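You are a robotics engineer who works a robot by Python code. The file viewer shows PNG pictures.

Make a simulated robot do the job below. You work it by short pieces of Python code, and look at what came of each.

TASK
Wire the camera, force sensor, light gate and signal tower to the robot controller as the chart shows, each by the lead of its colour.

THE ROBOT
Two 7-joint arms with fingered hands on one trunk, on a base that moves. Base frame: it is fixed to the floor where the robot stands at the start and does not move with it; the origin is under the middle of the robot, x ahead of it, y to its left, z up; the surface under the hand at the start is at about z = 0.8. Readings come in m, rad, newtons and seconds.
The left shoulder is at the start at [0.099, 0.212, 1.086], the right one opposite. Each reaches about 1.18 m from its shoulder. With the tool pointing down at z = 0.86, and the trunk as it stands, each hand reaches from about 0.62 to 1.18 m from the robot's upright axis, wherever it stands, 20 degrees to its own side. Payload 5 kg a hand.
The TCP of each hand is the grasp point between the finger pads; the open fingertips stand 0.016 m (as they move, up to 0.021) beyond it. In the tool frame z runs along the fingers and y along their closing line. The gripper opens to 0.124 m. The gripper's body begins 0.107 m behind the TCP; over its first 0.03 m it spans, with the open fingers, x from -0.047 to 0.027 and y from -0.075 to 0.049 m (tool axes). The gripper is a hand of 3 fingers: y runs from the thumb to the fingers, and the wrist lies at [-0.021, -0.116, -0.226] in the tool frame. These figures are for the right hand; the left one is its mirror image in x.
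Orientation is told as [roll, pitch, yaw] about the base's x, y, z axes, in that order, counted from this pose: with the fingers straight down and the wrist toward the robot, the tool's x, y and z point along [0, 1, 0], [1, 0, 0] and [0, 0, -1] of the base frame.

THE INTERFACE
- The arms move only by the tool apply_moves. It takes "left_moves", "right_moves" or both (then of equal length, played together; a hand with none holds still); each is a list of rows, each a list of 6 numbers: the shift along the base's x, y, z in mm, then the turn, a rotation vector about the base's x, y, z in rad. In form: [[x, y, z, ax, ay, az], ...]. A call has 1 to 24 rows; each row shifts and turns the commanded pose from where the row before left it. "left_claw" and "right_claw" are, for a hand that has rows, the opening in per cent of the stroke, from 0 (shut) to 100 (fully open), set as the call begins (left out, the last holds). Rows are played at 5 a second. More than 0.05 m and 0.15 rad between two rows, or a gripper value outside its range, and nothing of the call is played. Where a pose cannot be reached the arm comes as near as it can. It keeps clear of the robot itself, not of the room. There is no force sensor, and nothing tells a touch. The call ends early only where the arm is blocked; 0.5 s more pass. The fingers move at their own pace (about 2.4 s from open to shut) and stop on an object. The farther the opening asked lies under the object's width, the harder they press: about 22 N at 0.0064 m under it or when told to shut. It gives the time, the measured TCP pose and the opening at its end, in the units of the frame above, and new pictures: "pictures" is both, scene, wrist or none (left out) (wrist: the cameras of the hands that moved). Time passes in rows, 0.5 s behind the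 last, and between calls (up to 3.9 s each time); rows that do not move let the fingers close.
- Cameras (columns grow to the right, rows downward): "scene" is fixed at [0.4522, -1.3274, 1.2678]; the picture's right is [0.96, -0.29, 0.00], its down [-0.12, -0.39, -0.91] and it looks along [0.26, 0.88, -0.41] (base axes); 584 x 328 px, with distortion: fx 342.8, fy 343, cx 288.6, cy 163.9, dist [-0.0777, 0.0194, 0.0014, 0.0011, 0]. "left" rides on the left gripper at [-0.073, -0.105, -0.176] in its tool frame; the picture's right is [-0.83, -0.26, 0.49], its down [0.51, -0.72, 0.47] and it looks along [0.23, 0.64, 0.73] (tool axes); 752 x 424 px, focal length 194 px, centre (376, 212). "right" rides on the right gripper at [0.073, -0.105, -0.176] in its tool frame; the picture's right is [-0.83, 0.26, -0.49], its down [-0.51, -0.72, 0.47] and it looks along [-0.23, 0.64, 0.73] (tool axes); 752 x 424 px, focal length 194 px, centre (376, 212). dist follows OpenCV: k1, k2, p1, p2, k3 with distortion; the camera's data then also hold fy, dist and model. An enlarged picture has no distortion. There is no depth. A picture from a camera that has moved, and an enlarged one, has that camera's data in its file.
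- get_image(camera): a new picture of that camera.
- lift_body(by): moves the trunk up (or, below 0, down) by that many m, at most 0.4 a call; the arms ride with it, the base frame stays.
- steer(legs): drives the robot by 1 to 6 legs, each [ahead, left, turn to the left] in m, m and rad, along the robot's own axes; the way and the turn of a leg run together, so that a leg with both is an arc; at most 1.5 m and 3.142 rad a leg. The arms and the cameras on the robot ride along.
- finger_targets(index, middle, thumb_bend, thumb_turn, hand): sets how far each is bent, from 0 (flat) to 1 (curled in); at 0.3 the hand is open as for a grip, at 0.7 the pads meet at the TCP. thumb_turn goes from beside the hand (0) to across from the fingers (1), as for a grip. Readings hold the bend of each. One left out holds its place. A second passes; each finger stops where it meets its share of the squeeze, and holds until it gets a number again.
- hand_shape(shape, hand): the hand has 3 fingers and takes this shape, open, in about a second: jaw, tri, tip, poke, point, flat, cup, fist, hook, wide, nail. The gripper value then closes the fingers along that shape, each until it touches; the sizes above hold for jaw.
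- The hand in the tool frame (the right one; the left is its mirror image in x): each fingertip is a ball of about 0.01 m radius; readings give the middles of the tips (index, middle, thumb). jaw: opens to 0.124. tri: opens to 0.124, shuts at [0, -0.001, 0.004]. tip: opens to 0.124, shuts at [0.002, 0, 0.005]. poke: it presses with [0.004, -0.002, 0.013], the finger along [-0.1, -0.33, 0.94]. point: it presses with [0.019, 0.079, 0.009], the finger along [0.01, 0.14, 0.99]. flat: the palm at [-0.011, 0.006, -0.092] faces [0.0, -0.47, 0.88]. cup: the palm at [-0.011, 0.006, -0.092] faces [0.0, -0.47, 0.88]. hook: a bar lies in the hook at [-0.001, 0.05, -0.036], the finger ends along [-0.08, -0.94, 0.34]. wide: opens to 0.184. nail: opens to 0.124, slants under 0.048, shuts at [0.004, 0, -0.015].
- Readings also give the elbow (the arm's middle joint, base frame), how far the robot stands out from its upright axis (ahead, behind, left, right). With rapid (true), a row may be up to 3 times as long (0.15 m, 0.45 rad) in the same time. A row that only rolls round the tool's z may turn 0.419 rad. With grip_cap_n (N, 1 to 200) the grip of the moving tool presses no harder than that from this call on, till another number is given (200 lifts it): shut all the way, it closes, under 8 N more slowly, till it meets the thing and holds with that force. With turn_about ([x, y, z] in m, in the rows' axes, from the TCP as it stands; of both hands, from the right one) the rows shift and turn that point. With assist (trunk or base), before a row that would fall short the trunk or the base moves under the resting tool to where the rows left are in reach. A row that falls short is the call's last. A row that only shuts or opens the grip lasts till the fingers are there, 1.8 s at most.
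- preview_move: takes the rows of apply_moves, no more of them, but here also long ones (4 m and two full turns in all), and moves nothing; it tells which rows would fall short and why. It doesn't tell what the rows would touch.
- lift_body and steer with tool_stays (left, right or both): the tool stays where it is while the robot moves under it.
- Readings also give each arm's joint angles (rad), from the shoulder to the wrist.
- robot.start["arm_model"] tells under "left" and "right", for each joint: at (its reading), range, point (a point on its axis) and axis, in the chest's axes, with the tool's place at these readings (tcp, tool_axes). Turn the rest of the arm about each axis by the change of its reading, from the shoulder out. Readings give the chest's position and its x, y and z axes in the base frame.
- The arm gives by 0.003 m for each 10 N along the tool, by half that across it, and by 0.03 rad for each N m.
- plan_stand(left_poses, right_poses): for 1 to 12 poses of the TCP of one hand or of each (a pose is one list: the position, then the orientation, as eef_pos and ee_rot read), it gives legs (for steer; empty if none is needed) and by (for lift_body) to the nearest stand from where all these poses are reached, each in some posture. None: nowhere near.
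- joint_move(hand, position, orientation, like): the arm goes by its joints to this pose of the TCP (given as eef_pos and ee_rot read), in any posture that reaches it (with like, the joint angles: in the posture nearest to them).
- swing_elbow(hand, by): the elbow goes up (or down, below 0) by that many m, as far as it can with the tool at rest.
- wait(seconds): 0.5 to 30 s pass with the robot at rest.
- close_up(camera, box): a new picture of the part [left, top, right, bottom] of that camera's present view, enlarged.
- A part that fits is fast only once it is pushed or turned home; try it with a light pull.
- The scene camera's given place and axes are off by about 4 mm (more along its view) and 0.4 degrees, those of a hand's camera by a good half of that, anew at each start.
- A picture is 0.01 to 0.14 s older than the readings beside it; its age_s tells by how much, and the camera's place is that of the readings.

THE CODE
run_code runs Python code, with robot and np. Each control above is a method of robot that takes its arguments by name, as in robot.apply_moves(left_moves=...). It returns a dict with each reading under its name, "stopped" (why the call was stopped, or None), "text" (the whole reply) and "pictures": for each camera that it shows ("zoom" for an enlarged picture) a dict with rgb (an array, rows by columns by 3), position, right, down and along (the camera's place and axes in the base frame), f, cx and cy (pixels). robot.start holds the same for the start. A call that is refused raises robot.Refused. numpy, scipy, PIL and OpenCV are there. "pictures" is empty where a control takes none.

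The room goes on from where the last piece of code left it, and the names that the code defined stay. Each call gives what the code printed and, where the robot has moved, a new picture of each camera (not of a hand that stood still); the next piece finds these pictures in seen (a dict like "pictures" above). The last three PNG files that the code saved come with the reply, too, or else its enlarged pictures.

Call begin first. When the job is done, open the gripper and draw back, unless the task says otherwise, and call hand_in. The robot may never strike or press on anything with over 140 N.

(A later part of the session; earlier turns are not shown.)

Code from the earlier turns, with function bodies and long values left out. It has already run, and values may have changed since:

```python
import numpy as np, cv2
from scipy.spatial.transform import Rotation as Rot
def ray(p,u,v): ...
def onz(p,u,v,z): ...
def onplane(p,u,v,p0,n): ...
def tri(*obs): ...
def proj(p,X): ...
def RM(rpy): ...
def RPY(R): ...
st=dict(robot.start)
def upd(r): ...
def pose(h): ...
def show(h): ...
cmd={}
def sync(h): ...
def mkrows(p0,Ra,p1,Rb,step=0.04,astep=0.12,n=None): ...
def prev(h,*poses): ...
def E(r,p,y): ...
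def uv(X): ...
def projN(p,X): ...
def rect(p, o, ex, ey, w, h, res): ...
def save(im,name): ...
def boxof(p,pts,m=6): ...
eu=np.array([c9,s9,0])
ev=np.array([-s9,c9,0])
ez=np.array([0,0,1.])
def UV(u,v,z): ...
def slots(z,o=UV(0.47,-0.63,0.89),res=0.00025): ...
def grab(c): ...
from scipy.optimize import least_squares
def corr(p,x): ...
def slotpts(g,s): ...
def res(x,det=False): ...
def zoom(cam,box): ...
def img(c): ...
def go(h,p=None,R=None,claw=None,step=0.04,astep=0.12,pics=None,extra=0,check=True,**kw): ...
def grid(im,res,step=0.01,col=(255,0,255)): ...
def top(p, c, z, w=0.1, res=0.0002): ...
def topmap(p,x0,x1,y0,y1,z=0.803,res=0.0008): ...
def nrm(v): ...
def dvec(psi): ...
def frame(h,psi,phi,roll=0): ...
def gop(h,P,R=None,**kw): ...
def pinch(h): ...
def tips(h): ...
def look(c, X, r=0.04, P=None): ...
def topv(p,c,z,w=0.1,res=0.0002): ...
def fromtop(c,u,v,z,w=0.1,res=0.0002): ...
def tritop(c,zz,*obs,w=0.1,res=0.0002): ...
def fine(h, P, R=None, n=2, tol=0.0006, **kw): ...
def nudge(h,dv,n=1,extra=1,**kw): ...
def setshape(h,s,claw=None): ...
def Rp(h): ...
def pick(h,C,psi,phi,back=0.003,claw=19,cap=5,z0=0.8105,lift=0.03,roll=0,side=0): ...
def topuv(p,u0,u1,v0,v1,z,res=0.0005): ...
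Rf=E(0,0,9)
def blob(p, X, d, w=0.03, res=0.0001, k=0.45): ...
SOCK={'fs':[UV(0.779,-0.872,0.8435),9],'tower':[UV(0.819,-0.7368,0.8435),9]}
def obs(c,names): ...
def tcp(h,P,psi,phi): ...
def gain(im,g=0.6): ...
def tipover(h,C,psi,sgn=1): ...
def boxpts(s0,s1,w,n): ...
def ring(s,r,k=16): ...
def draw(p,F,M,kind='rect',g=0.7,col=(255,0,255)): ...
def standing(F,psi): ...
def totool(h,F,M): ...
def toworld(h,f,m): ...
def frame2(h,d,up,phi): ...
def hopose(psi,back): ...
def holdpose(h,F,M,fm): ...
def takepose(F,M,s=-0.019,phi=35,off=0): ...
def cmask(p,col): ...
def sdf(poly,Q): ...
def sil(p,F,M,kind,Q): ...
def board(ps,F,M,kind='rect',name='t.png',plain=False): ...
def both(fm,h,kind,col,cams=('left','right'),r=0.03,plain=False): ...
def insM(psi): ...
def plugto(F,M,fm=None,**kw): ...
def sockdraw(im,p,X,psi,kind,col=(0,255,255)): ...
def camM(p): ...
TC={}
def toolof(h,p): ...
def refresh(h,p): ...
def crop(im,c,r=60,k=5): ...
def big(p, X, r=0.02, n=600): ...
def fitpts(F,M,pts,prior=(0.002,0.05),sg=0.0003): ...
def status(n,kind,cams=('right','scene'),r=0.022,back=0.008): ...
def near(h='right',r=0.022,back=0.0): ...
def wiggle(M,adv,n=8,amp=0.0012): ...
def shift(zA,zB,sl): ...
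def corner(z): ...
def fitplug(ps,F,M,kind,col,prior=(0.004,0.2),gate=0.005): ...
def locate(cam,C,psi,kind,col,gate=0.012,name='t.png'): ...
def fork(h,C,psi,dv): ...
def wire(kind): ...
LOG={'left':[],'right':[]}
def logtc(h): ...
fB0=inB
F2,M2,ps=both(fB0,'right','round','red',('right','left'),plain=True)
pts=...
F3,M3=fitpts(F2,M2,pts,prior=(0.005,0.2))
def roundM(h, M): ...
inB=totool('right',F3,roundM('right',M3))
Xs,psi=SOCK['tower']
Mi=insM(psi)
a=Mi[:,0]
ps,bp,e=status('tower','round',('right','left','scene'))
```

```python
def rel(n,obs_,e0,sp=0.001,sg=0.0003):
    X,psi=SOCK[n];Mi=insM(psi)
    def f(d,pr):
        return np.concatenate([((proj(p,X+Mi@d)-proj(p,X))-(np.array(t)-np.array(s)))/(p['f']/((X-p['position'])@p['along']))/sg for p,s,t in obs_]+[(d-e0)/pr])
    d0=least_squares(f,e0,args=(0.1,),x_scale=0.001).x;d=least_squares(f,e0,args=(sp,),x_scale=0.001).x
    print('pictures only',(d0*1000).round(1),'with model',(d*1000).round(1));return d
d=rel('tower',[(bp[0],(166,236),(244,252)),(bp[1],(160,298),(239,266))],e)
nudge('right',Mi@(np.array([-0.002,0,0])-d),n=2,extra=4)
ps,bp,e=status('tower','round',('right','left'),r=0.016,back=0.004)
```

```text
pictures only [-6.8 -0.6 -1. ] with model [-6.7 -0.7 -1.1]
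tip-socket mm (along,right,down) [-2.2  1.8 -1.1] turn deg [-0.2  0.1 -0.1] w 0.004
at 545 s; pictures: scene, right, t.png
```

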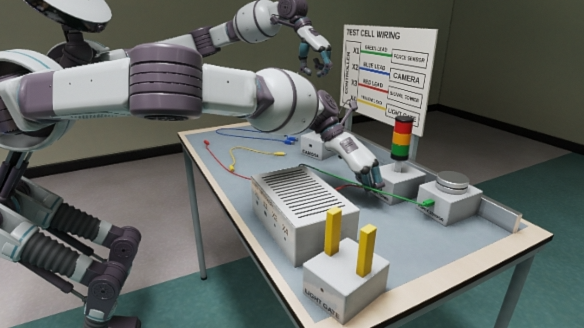

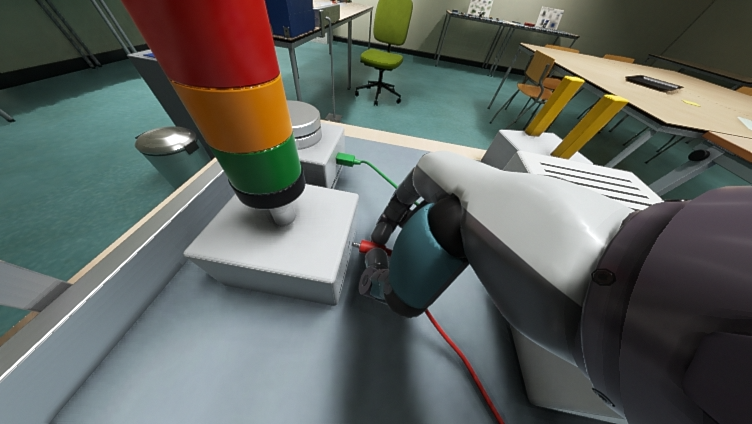

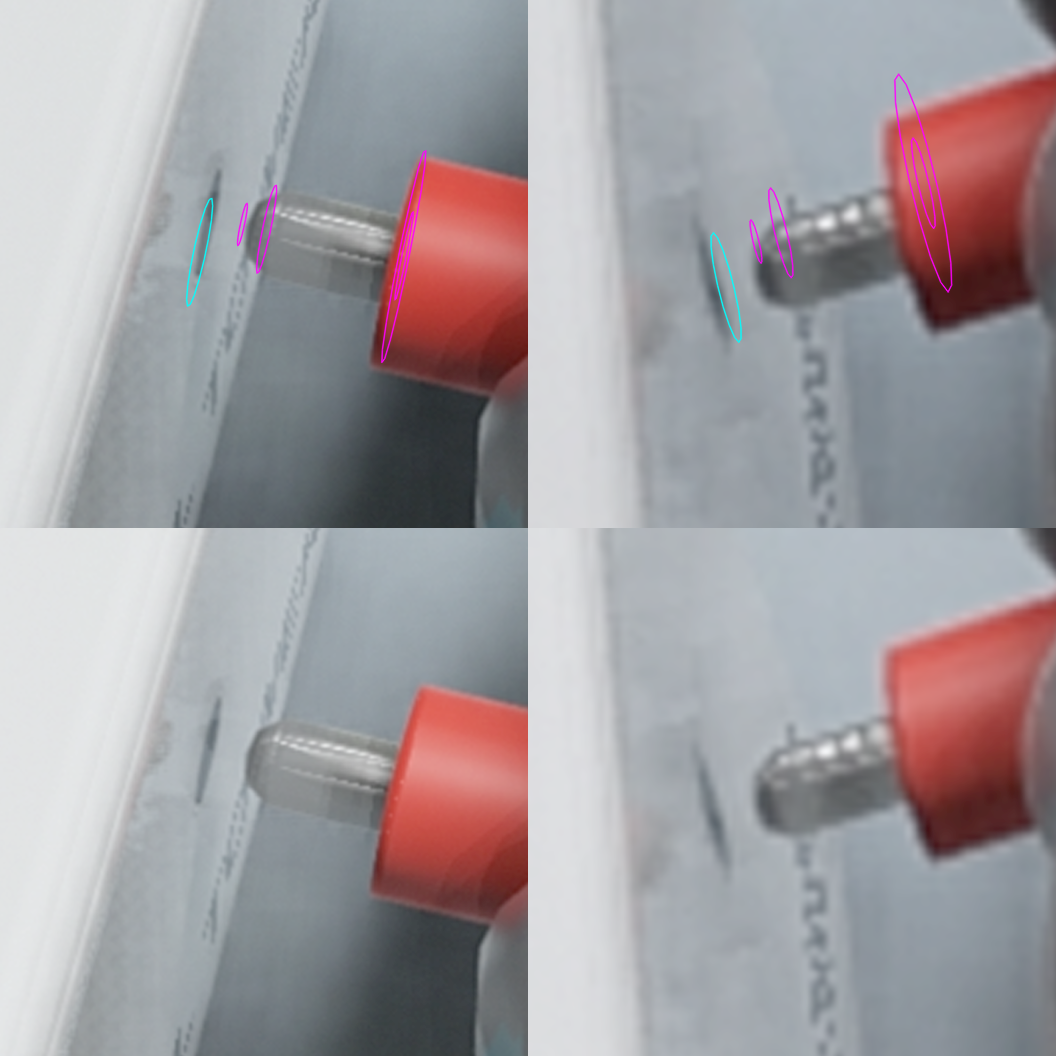

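```python
d=rel('tower',[(bp[0],(209,222),(249,232)),(bp[1],(184,284),(229,272))],np.array([-0.002,0,0]))
Xw=UV(0.88,-0.786,0.84);zA=look('scene',Xw,0.04)
nudge('right',Mi@np.array([0.008,-d[1]*0.7,-d[2]*0.7+0.0003]),n=5,extra=3)
ps,bp,e=status('tower','round',('right','left'),r=0.018,back=0.006)
zB=look('scene',Xw,0.04);print(shift(zA,zB,np.s_[0:120,280:480]))
```

```text
pictures only [-2.6  0.   0.3] with model [-2.6 -0.   0.2]
tip-socket mm (along,right,down) [4.5 1.4 0. ] turn deg [-0.2  0.2 -0.1] w 0.0028
[0. 0.]
at 547 s; pictures: scene, right, t.png
```

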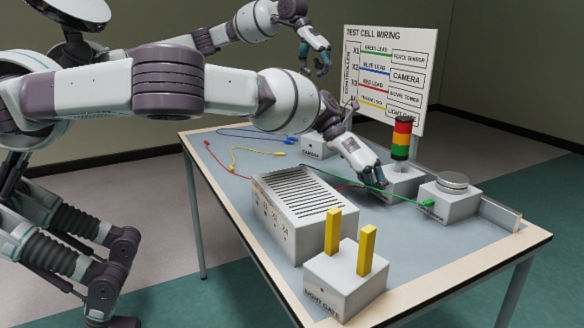

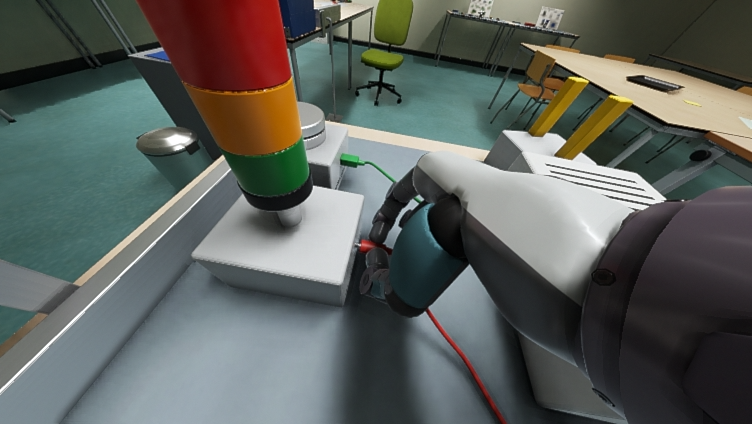

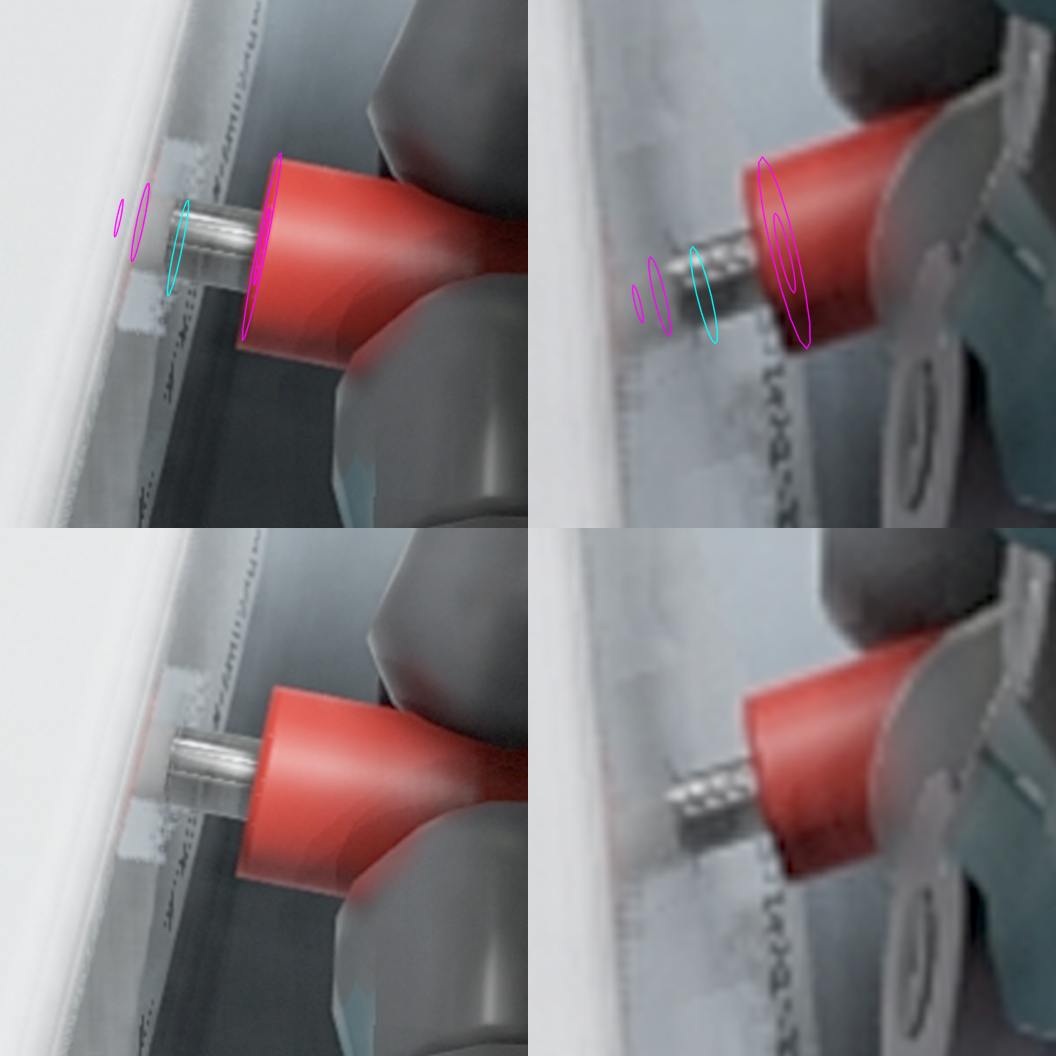

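```python
nudge('right',Mi@np.array([0.007,0,0.0003]),n=5,extra=3)
ps,bp,e=status('tower','round',('right','left'),r=0.018,back=0.006)
zB=look('scene',Xw,0.04);print(shift(zA,zB,np.s_[0:120,280:480]))
```

```text
tip-socket mm (along,right,down) [11.2 -0.6 -2.1] turn deg [-0.2  0.1 -0. ] w 0.003
[0. 0.]
at 549 s; pictures: scene, right, t.png
```

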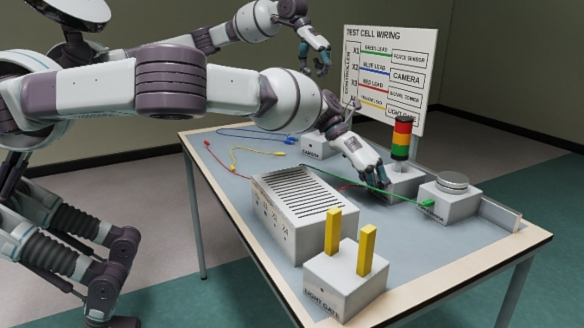

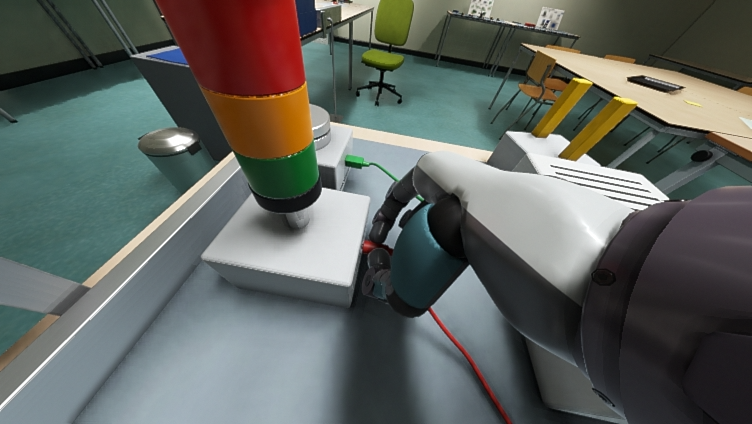

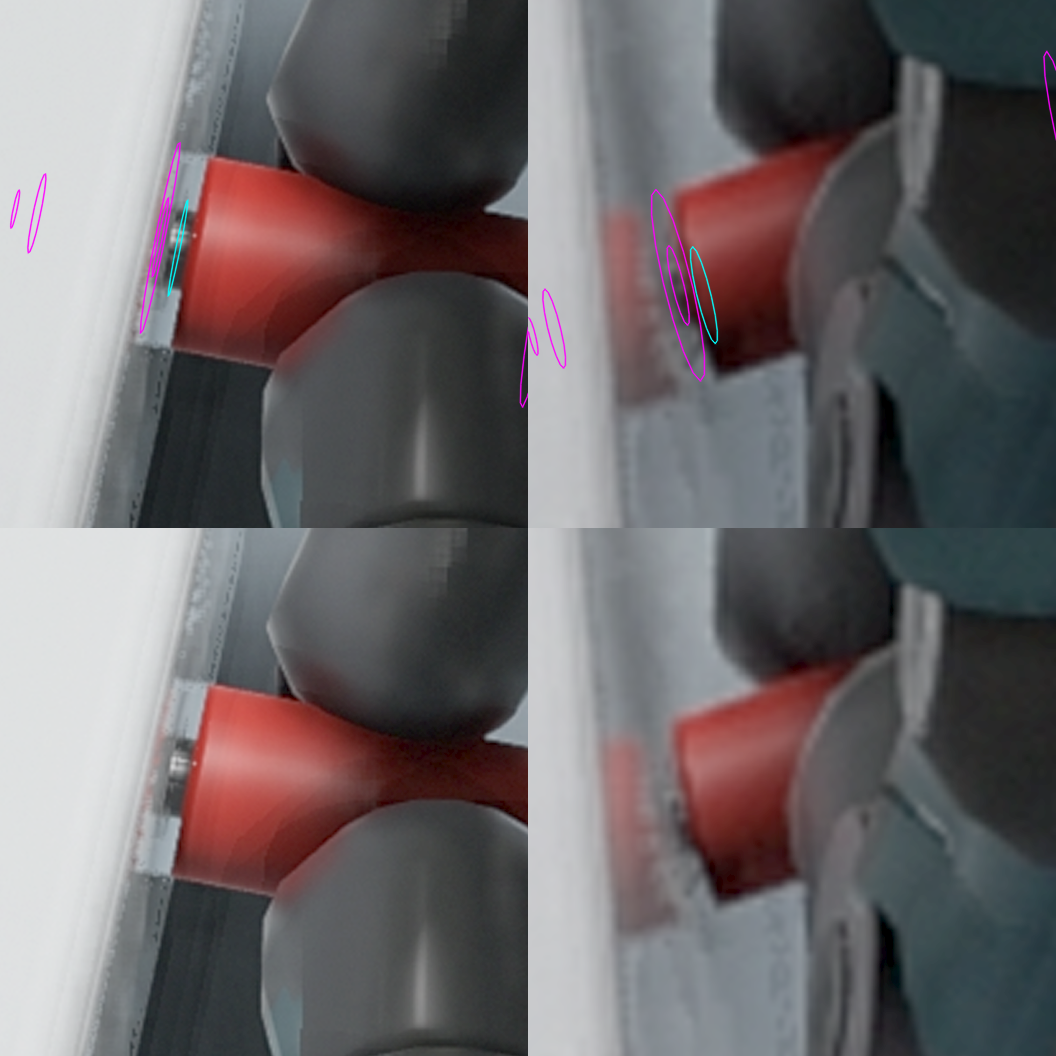

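```python
nudge('right',Mi@np.array([0.004,0,0.0005]),n=3,extra=3)
ps,bp,e=status('tower','round',('right','left'),r=0.018,back=0.006)
zB=look('scene',Xw,0.04);print(shift(zA,zB,np.s_[0:120,280:480]),st['right_fingertips'])
```

```text
tip-socket mm (along,right,down) [14.1  0.6 -1.3] turn deg [-0.3  0.2 -0.1] w 0.004
[0.1 0. ] [[0.0079, 0.011, -0.0139], [-0.0119, -0.0022, -0.0706], [0.0031, -0.0154, -0.0177]]
at 550 s; pictures: scene, t.png
```

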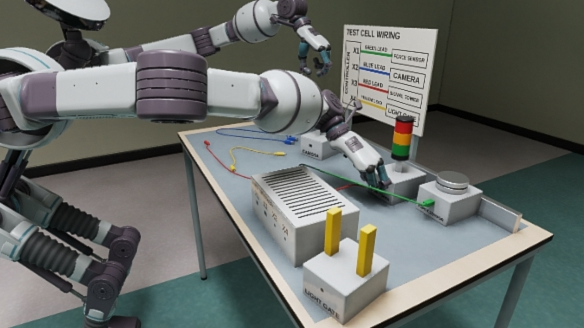

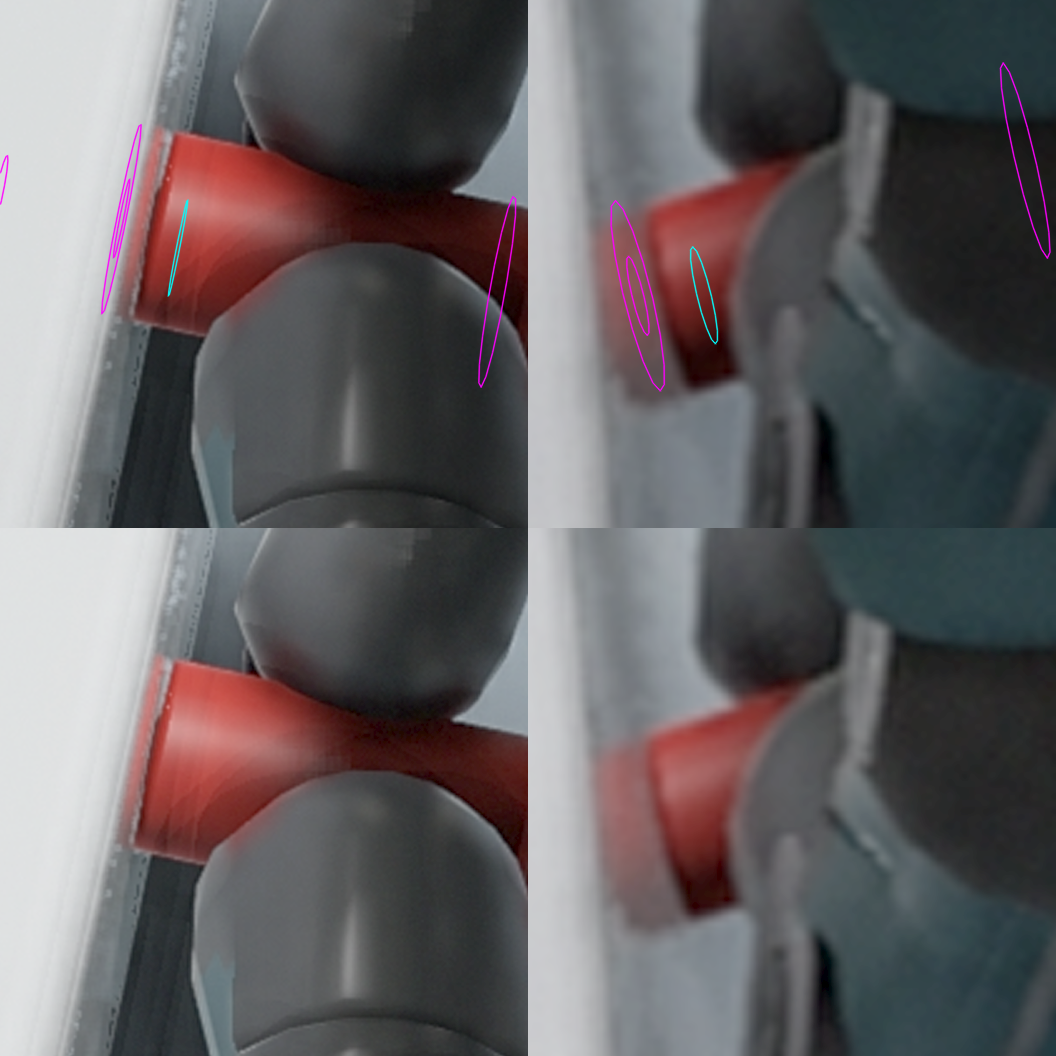

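```python
nudge('right',a*0.0025,n=2,extra=3)
zB=look('scene',Xw,0.04);print(shift(zA,zB,np.s_[0:120,280:480]))
b0=big(look('right',Xs-0.006*a,0.028),Xs-0.006*a,0.018,528)
nudge('right',-a*0.004,n=2,extra=2)
b1=big(look('right',Xs-0.006*a,0.028),Xs-0.006*a,0.018,528)
nudge('right',(0,0,0),extra=4,right_claw=22)
nudge('right',-a*0.004+ez*0.03,n=4,extra=0)
nudge('right',-a*0.012+ez*0.05,n=4,extra=2)
ps=[look(c,Xs-0.01*a,0.03) for c in('right','left','scene')]
save(np.vstack([np.hstack([gain(b0['rgb'],0.6),gain(b1['rgb'],0.6),b0['rgb']*0]),np.hstack([gain(big(p,Xs-0.01*a,0.025,528)['rgb'],0.6) for p in ps])]),'t.png')
```

```text
[0.1 0.1]
at 557 s; pictures: scene, right, t.png
```

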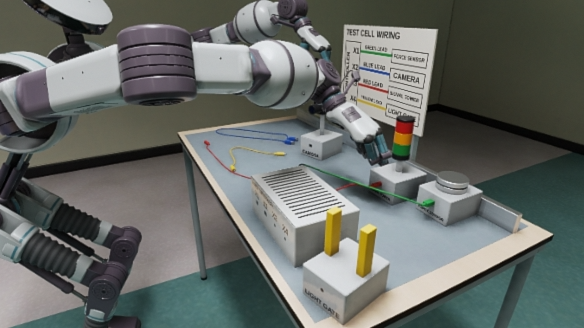

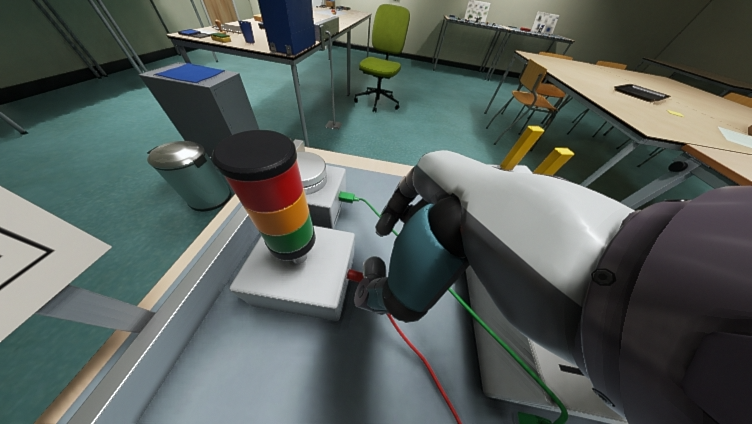

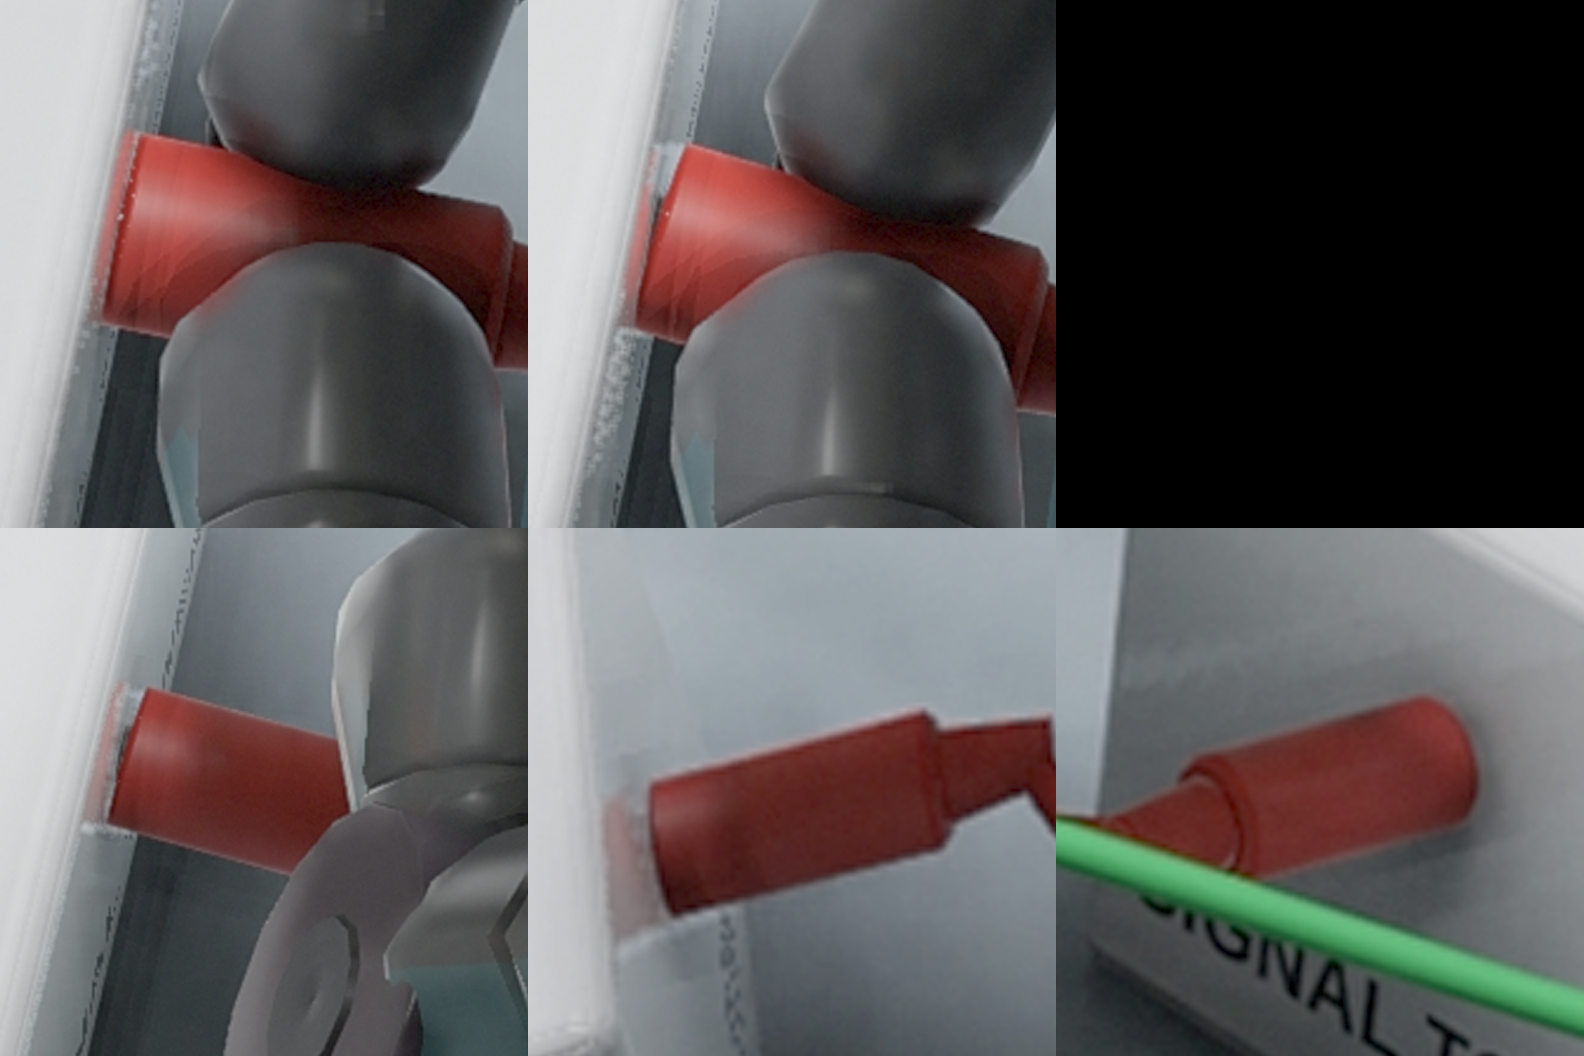

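```python
gap0=big(ps[0],Xs-0.002*a,0.012,400);pose0=cmd['right']
nudge('right',-a*0.01+ez*0.02,n=2)
setshape('right','tip',20)
Fp,Mp=fitplug(ps,Xs,Mi,'round','red',prior=(0.003,0.1));print((Fp-Xs)@Mi*1000)
R35=frame2('right',a,ez,30);Pc=Fp-0.018*Mp[:,0]
sync('right');gop('right',Pc+0.04*ez,R35)
fine('right',Pc,R35,step=0.008,n=1)
nudge('right',(0,0,0),extra=5,right_claw=0,grip_cap_n=22);print(uv(pinch('right')),st['right_gripper_width'])
ims=[big(look('right',Xs-0.006*a,0.028),Xs-0.006*a,0.018,400)['rgb']]
zA=look('scene',Xw,0.04)
for k in range(5):
    nudge('right',a*0.002,n=1,extra=3);zB=look('scene',Xw,0.04);s_=shift(zA,zB,np.s_[0:120,280:480]);print(uv(pinch('right')),s_)
    if np.linalg.norm(s_)>1.5: break
ims.append(big(look('right',Xs-0.006*a,0.028),Xs-0.006*a,0.018,400)['rgb'])
nudge('right',(0,0,0),extra=4,right_claw=22)
ims.append(big(look('right',Xs-0.006*a,0.028),Xs-0.006*a,0.018,400)['rgb'])
save(gain(np.hstack(ims+[gap0['rgb']]),0.6),'t.png')
```

```text
fit shift mm (axis,wide,narrow) [ 3.5 -0.5  0.8] turn deg [2.9 5.  6.8]
[ 3.3939  1.025  -0.2597]
right pinch [ 0.9086 -0.6022  0.8437] err mm [-0.5 -0.8  0.8]
[ 0.8032 -0.7374  0.8435] 0.0104
[ 0.8049 -0.7382  0.844 ] [-0.  0.]
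[ 0.8056 -0.7372  0.8435] [ 0.  -0.1]
[ 0.806  -0.7373  0.8438] [ 0.1 -0.1]
[ 0.8083 -0.7375  0.8443] [-0.  0.]
[ 0.8091 -0.7378  0.8434] [ 0.  -0.1]
at 574 s; pictures: scene, right, t.png
```

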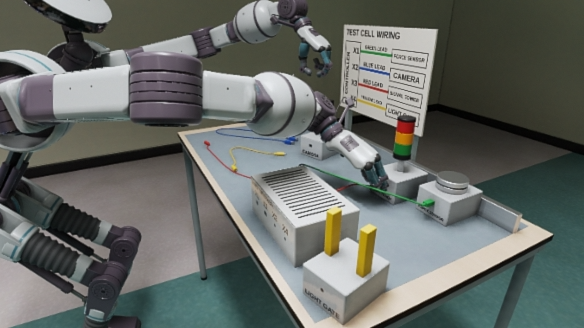

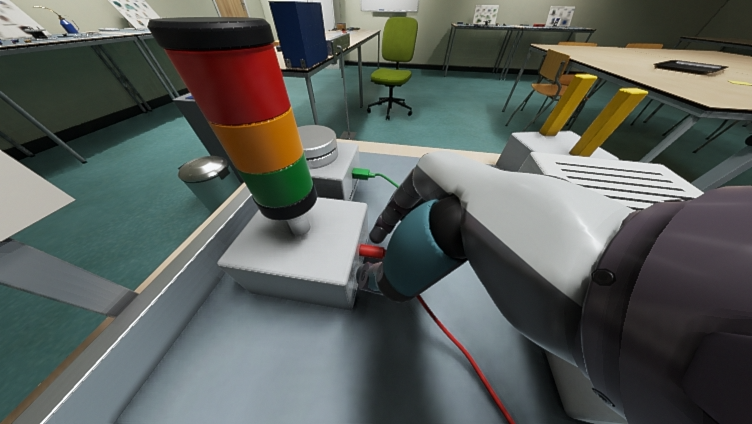

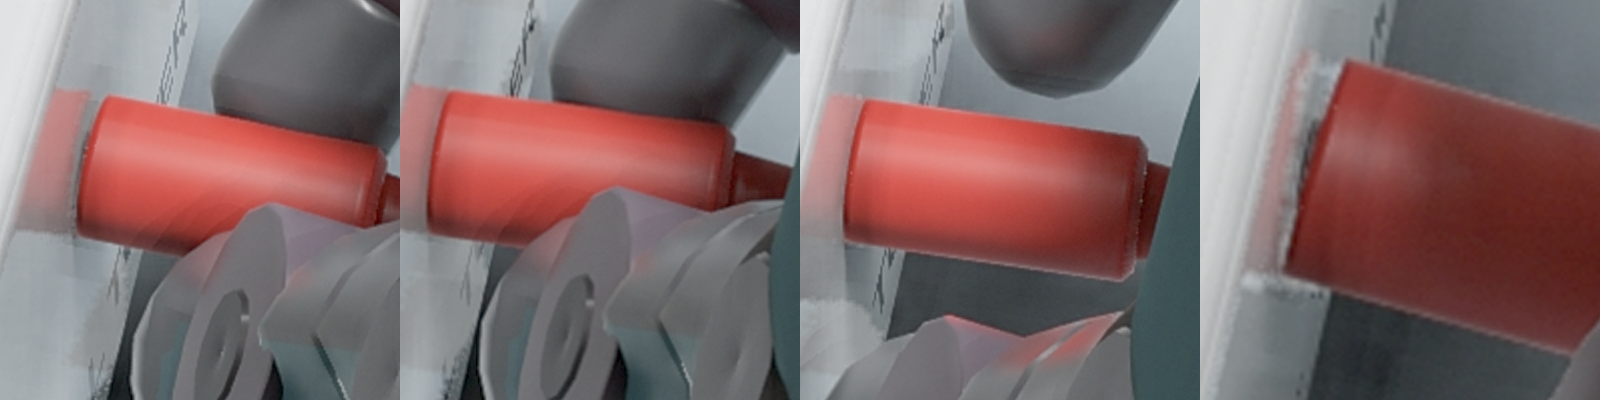

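```python
nudge('right',-a*0.006+ez*0.03,n=4,extra=0)
nudge('right',-a*0.02+ez*0.06,n=4,extra=1)
sync('right');gop('right',UV(0.72,-0.85,1.02),frame('right',45,10))
upd(robot.hand_shape(shape='jaw',hand='right'));sync('right')
go('right',UV(0.80,-0.95,1.02),Rf,claw=78,extra=2)
P=img('right');z=look('right',UV(0.93,-0.876,0.88),0.09,P);zs=look('scene',UV(0.93,-0.876,0.88),0.07)
save(np.hstack([topuv(z,0.84,1.02,-0.96,-0.79,0.897,0.0004),topuv(zs,0.84,1.02,-0.96,-0.79,0.897,0.0004)]),'map.png')
prev('right',(UV(0.932,-0.873,0.96),Rf),(UV(0.932,-0.873,0.889),Rf))
```

```text
right hand would fall short: row 1, 2 (row 1: joint 2 at its end (1 is at the shoulder); short by 0.124 m and 0.0 rad; the last pose is in reach with the trunk moved by -0.2 m; with assist the robot looks for a place from which the rows are in reach)
right fingertips at the last pose, as now bent (base frame): [[1.113, -0.699, 0.883], [1.116, -0.721, 0.883], [0.998, -0.725, 0.885]]
at 582 s; pictures: scene, right, map.png
```

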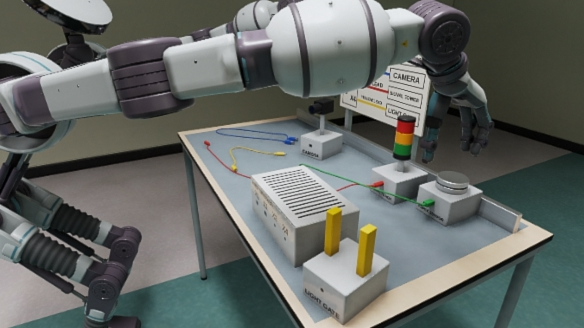

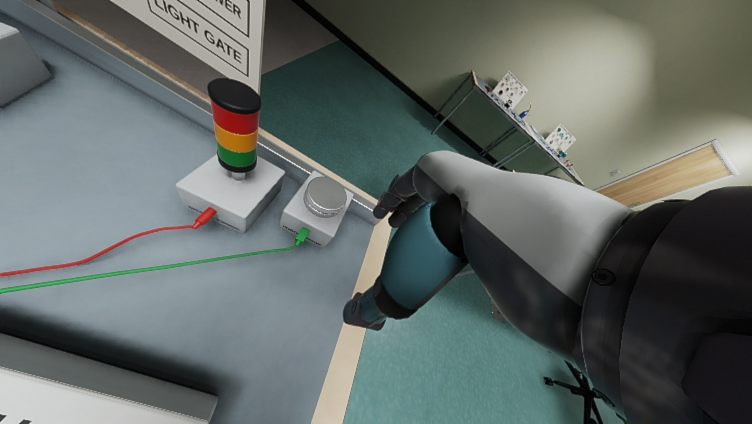

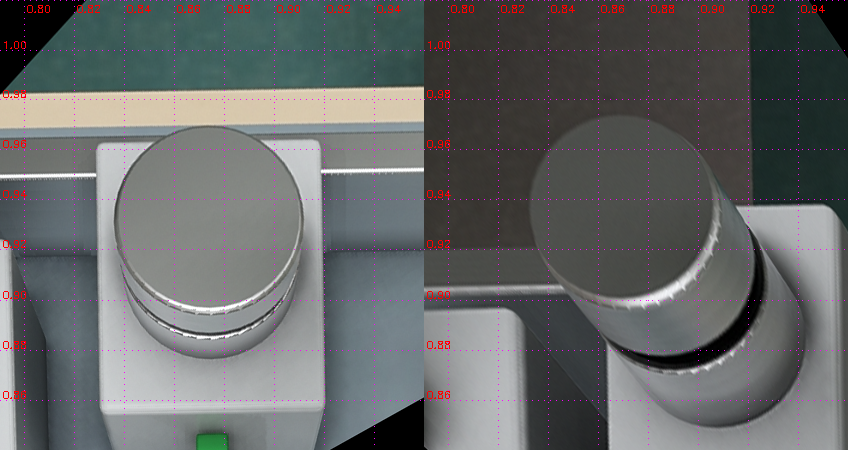

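```python
sync('left');gop('left',(0.66,0.05,1.12),frame('left',-110,0))
r=upd(robot.steer(legs=[[0.14,-0.20,0.0]],tool_stays='right'));print(st['robot x, y, heading'])
sync('right');sync('left')
prev('right',(UV(0.933,-0.870,0.96),Rf),(UV(0.933,-0.870,0.889),Rf),(UV(0.747,-0.870,0.895),Rf),(UV(0.747,-0.81,0.895),Rf))
```

```text
[0.0991, -0.409, -0.151]
every row is in reach
right fingertips at the last pose, as now bent (base frame): [[0.921, -0.666, 0.89], [0.925, -0.689, 0.89], [0.807, -0.693, 0.892]]
at 590 s; pictures: scene, right, left
```

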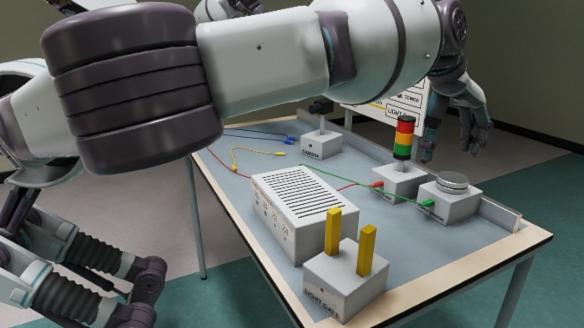

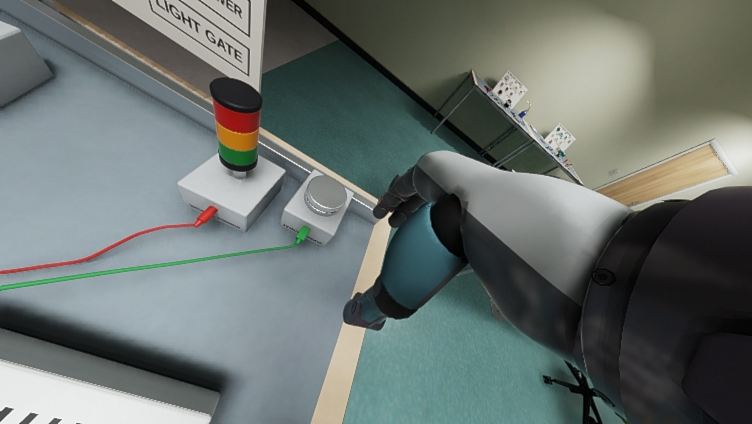

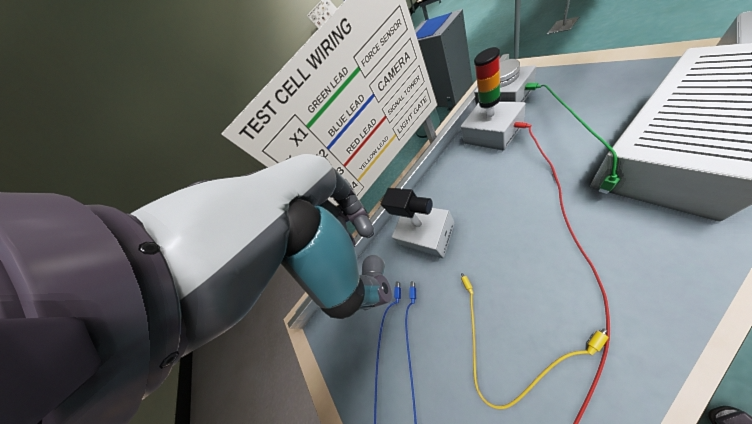

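```python
go('right',UV(0.933,-0.870,0.96),Rf,extra=2)
sync('right');go('right',UV(0.933,-0.870,0.889),Rf,step=0.012,extra=2);print([uv(t) for t in tips('right')])
nudge('right',(0,0,0),extra=6,right_claw=0,grip_cap_n=25);print(uv(pose('right')[0]),st['right_gripper_width'])
nudge('right',(0,0,0.007),n=3,extra=1);print(uv(pose('right')[0]))
nudge('right',-0.16*eu,n=20,extra=2);print(uv(pose('right')[0]),st['right_gripper_width'])
zl=look('left',UV(0.70,-0.75,0.85),0.14)
```

```text
track err mm [ 0.7 -3.4 -0.1] deg [ 0.   0.  -0.2]
  track err mm [-1.4  2.2  1.5] deg [0.1 0.1 0.3]
[array([ 0.9898, -0.8594,  0.8849]), array([ 0.9905, -0.8817,  0.8855]), array([ 0.8735, -0.8675,  0.8871])]
[ 0.9328 -0.8675  0.8897] 0.0652
[ 0.9335 -0.8668  0.8911]
[ 0.7747 -0.8705  0.8931] 0.0651
at 602 s; pictures: scene, right, 900_zoom.png
```

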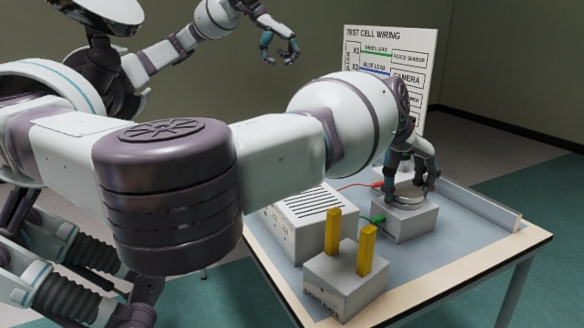

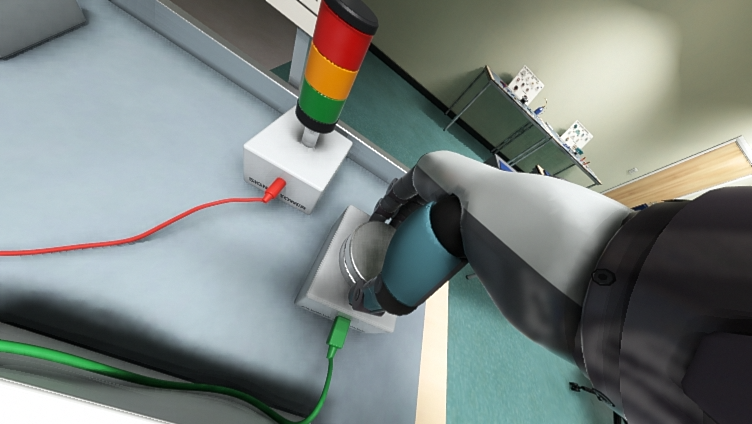

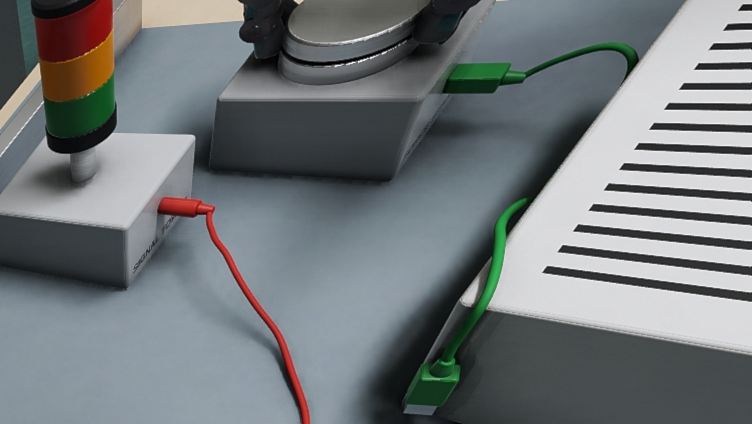

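```python
P=img('right');save(topuv(P,0.62,0.96,-0.95,-0.66,0.868,0.0005),'map0.png')
nudge('right',-0.024*eu,n=6,extra=2);print(uv(pose('right')[0]))
zl=look('left',UV(0.70,-0.78,0.85),0.14)
P=img('right');save(np.hstack([topuv(P,0.62,0.96,-0.95,-0.66,0.868,0.0005),cv2.resize(zl['rgb'],(1206,680))[:679+1]]),'map.png')
```

```text
[ 0.7505 -0.8693  0.8942]
Traceback (most recent call last):
  File "code100", line 5, in <module>
    P=img('right');save(np.hstack([topuv(P,0.62,0.96,-0.95,-0.66,0.868,0.0005),cv2.resize(zl['rgb'],(1206,680))[:679+1]]),'map.png')
                        ~~~~~~~~~^^^^^^^^^^^^^^^^^^^^^^^^^^^^^^^^^^^^^^^^^^^^^^^^^^^^^^^^^^^^^^^^^^^^^^^^^^^^^^^^^^^^^^^^
ValueError: all the input array dimensions except for the concatenation axis must match exactly, but along dimension 0, the array at index 0 has size 679 and the array at index 1 has size 680
at 604 s; pictures: scene, right, map0.png
```

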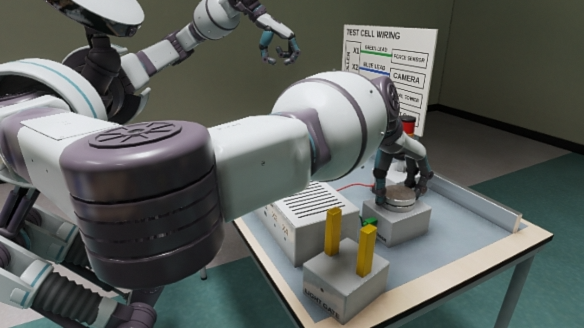

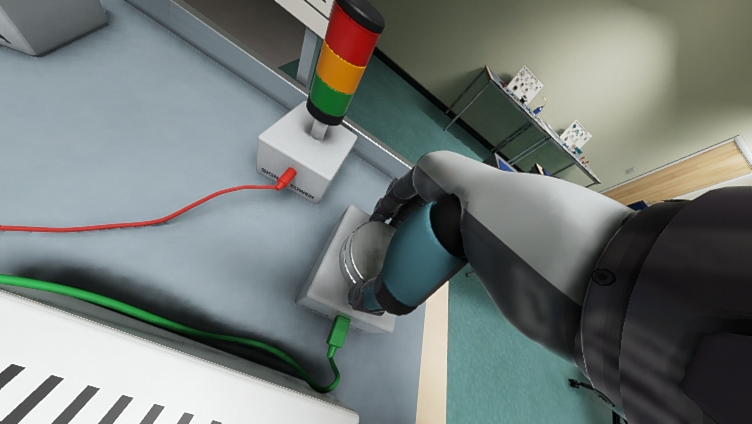

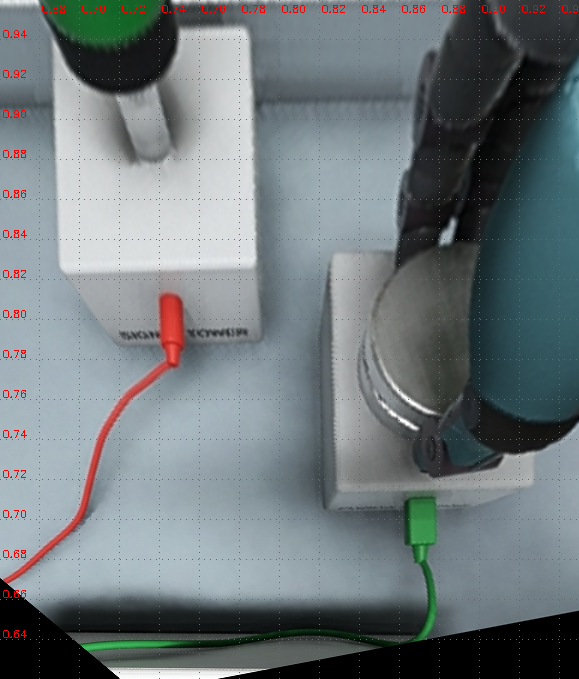

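```python
def hcat(ims,H=528): return np.hstack([cv2.resize(i,(int(i.shape[1]*H/i.shape[0]),H)) for i in ims])
nudge('right',0.061*ev,n=10,extra=2);print(uv(pose('right')[0]))
nudge('right',(0,0,-0.006),n=2,extra=2);print(uv(pose('right')[0]))
nudge('right',(0,0,0),extra=4,right_claw=74)
nudge('right',(0,0,0.07),n=5,extra=1)
sync('right');go('right',UV(0.74,-0.90,1.02),E(0,0,0),claw=30,extra=2)
zl=look('left',UV(0.70,-0.75,0.85),0.14)
P=img('right');z=look('right',UV(0.72,-0.78,0.86),0.12,P);save(hcat([topuv(z,0.62,0.96,-0.92,-0.62,0.868,0.0005),zl['rgb']],640),'map.png')
```

```text
[ 0.7497 -0.8116  0.8924]
[ 0.7502 -0.8097  0.8922]
at 613 s; pictures: scene, right, map.png
```

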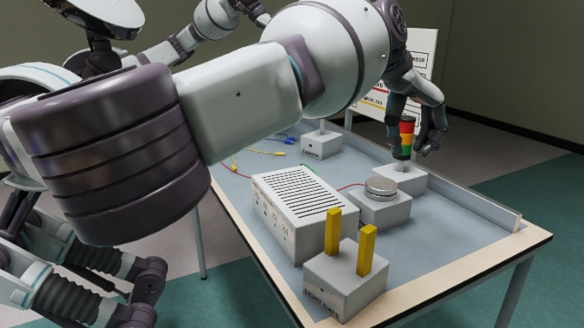

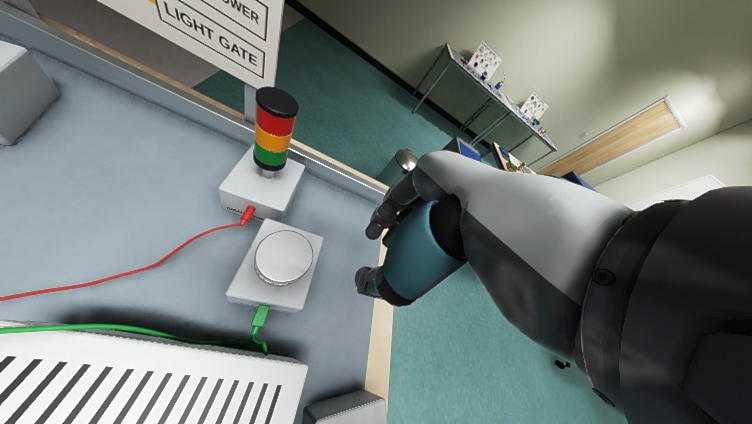

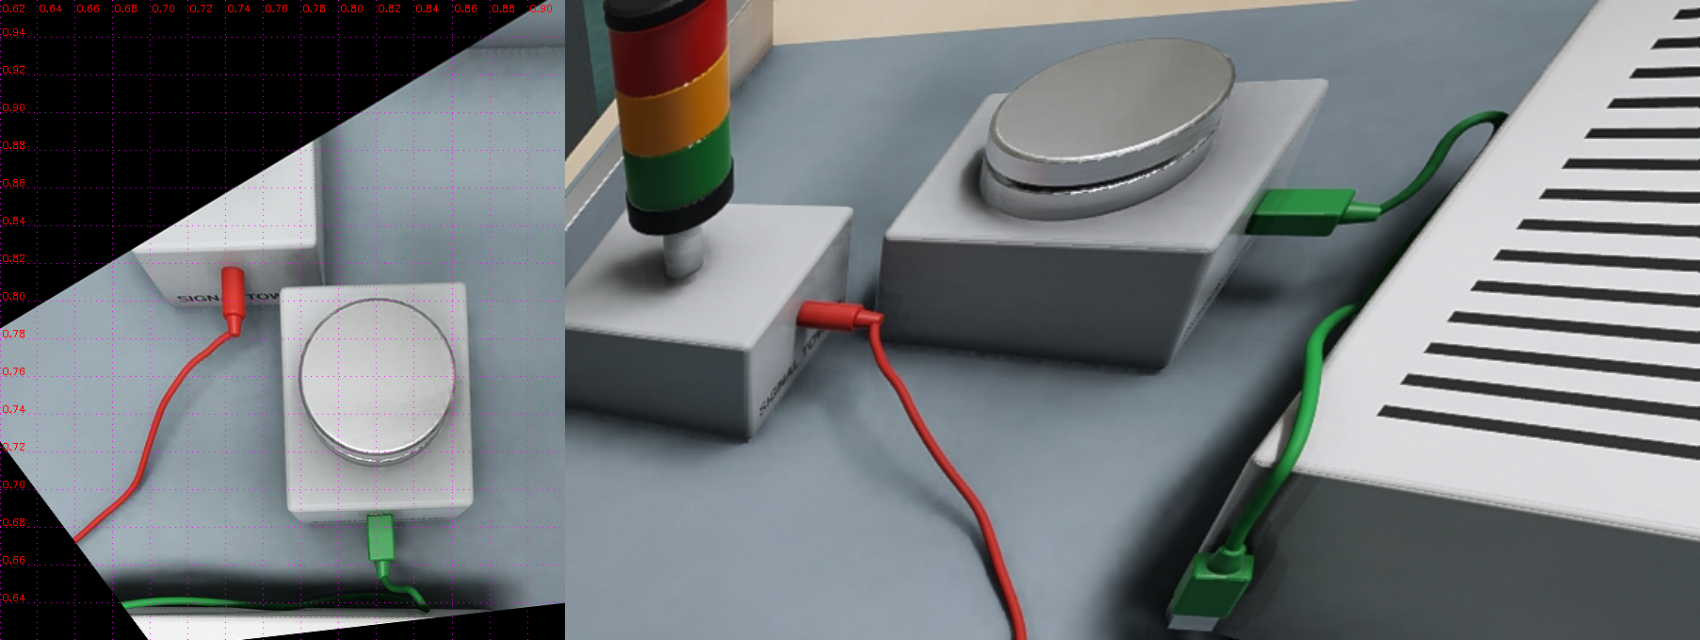

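```python
sync('right');go('right',UV(0.62,-0.90,1.10),E(0,0,-20))
r=upd(robot.steer(legs=[[-0.15,0.20,0.0]]));print(st['robot x, y, heading'])
setshape('left','tip',26);setshape('right','tip',24)
sync('left');sync('right');show('right')
gop('left',(0.78,-0.36,0.93),frame('left',-81,20),extra=2)
Xg=UV(0.615,-0.632,0.85)
zl=look('left',Xg,0.045)
gop('left',(0.78,-0.36,0.90),frame('left',-115,45),extra=2)
zl2=look('left',Xg,0.045)
save(hcat([gain(zl['rgb']),gain(zl2['rgb'])],424),'t.png');print(zl['position'],zl2['position'])
```

```text
[-0.0191, -0.1858, -0.151]
right pos [ 0.6353 -0.569   1.1009] rpy deg [ -0.2  -0.2 -20.1] w 0.0263 q [-0.45, 2.068, 1.532, 2.035, 1.361, -1.553, 1.133]
  track err mm [-1.   3.8 -0.8] deg [-0.2  0.2  0. ]
[ 0.6717 -0.3937  1.1191] [ 0.7052 -0.2483  1.0763]
at 630 s; pictures: scene, right, left, t.png
```

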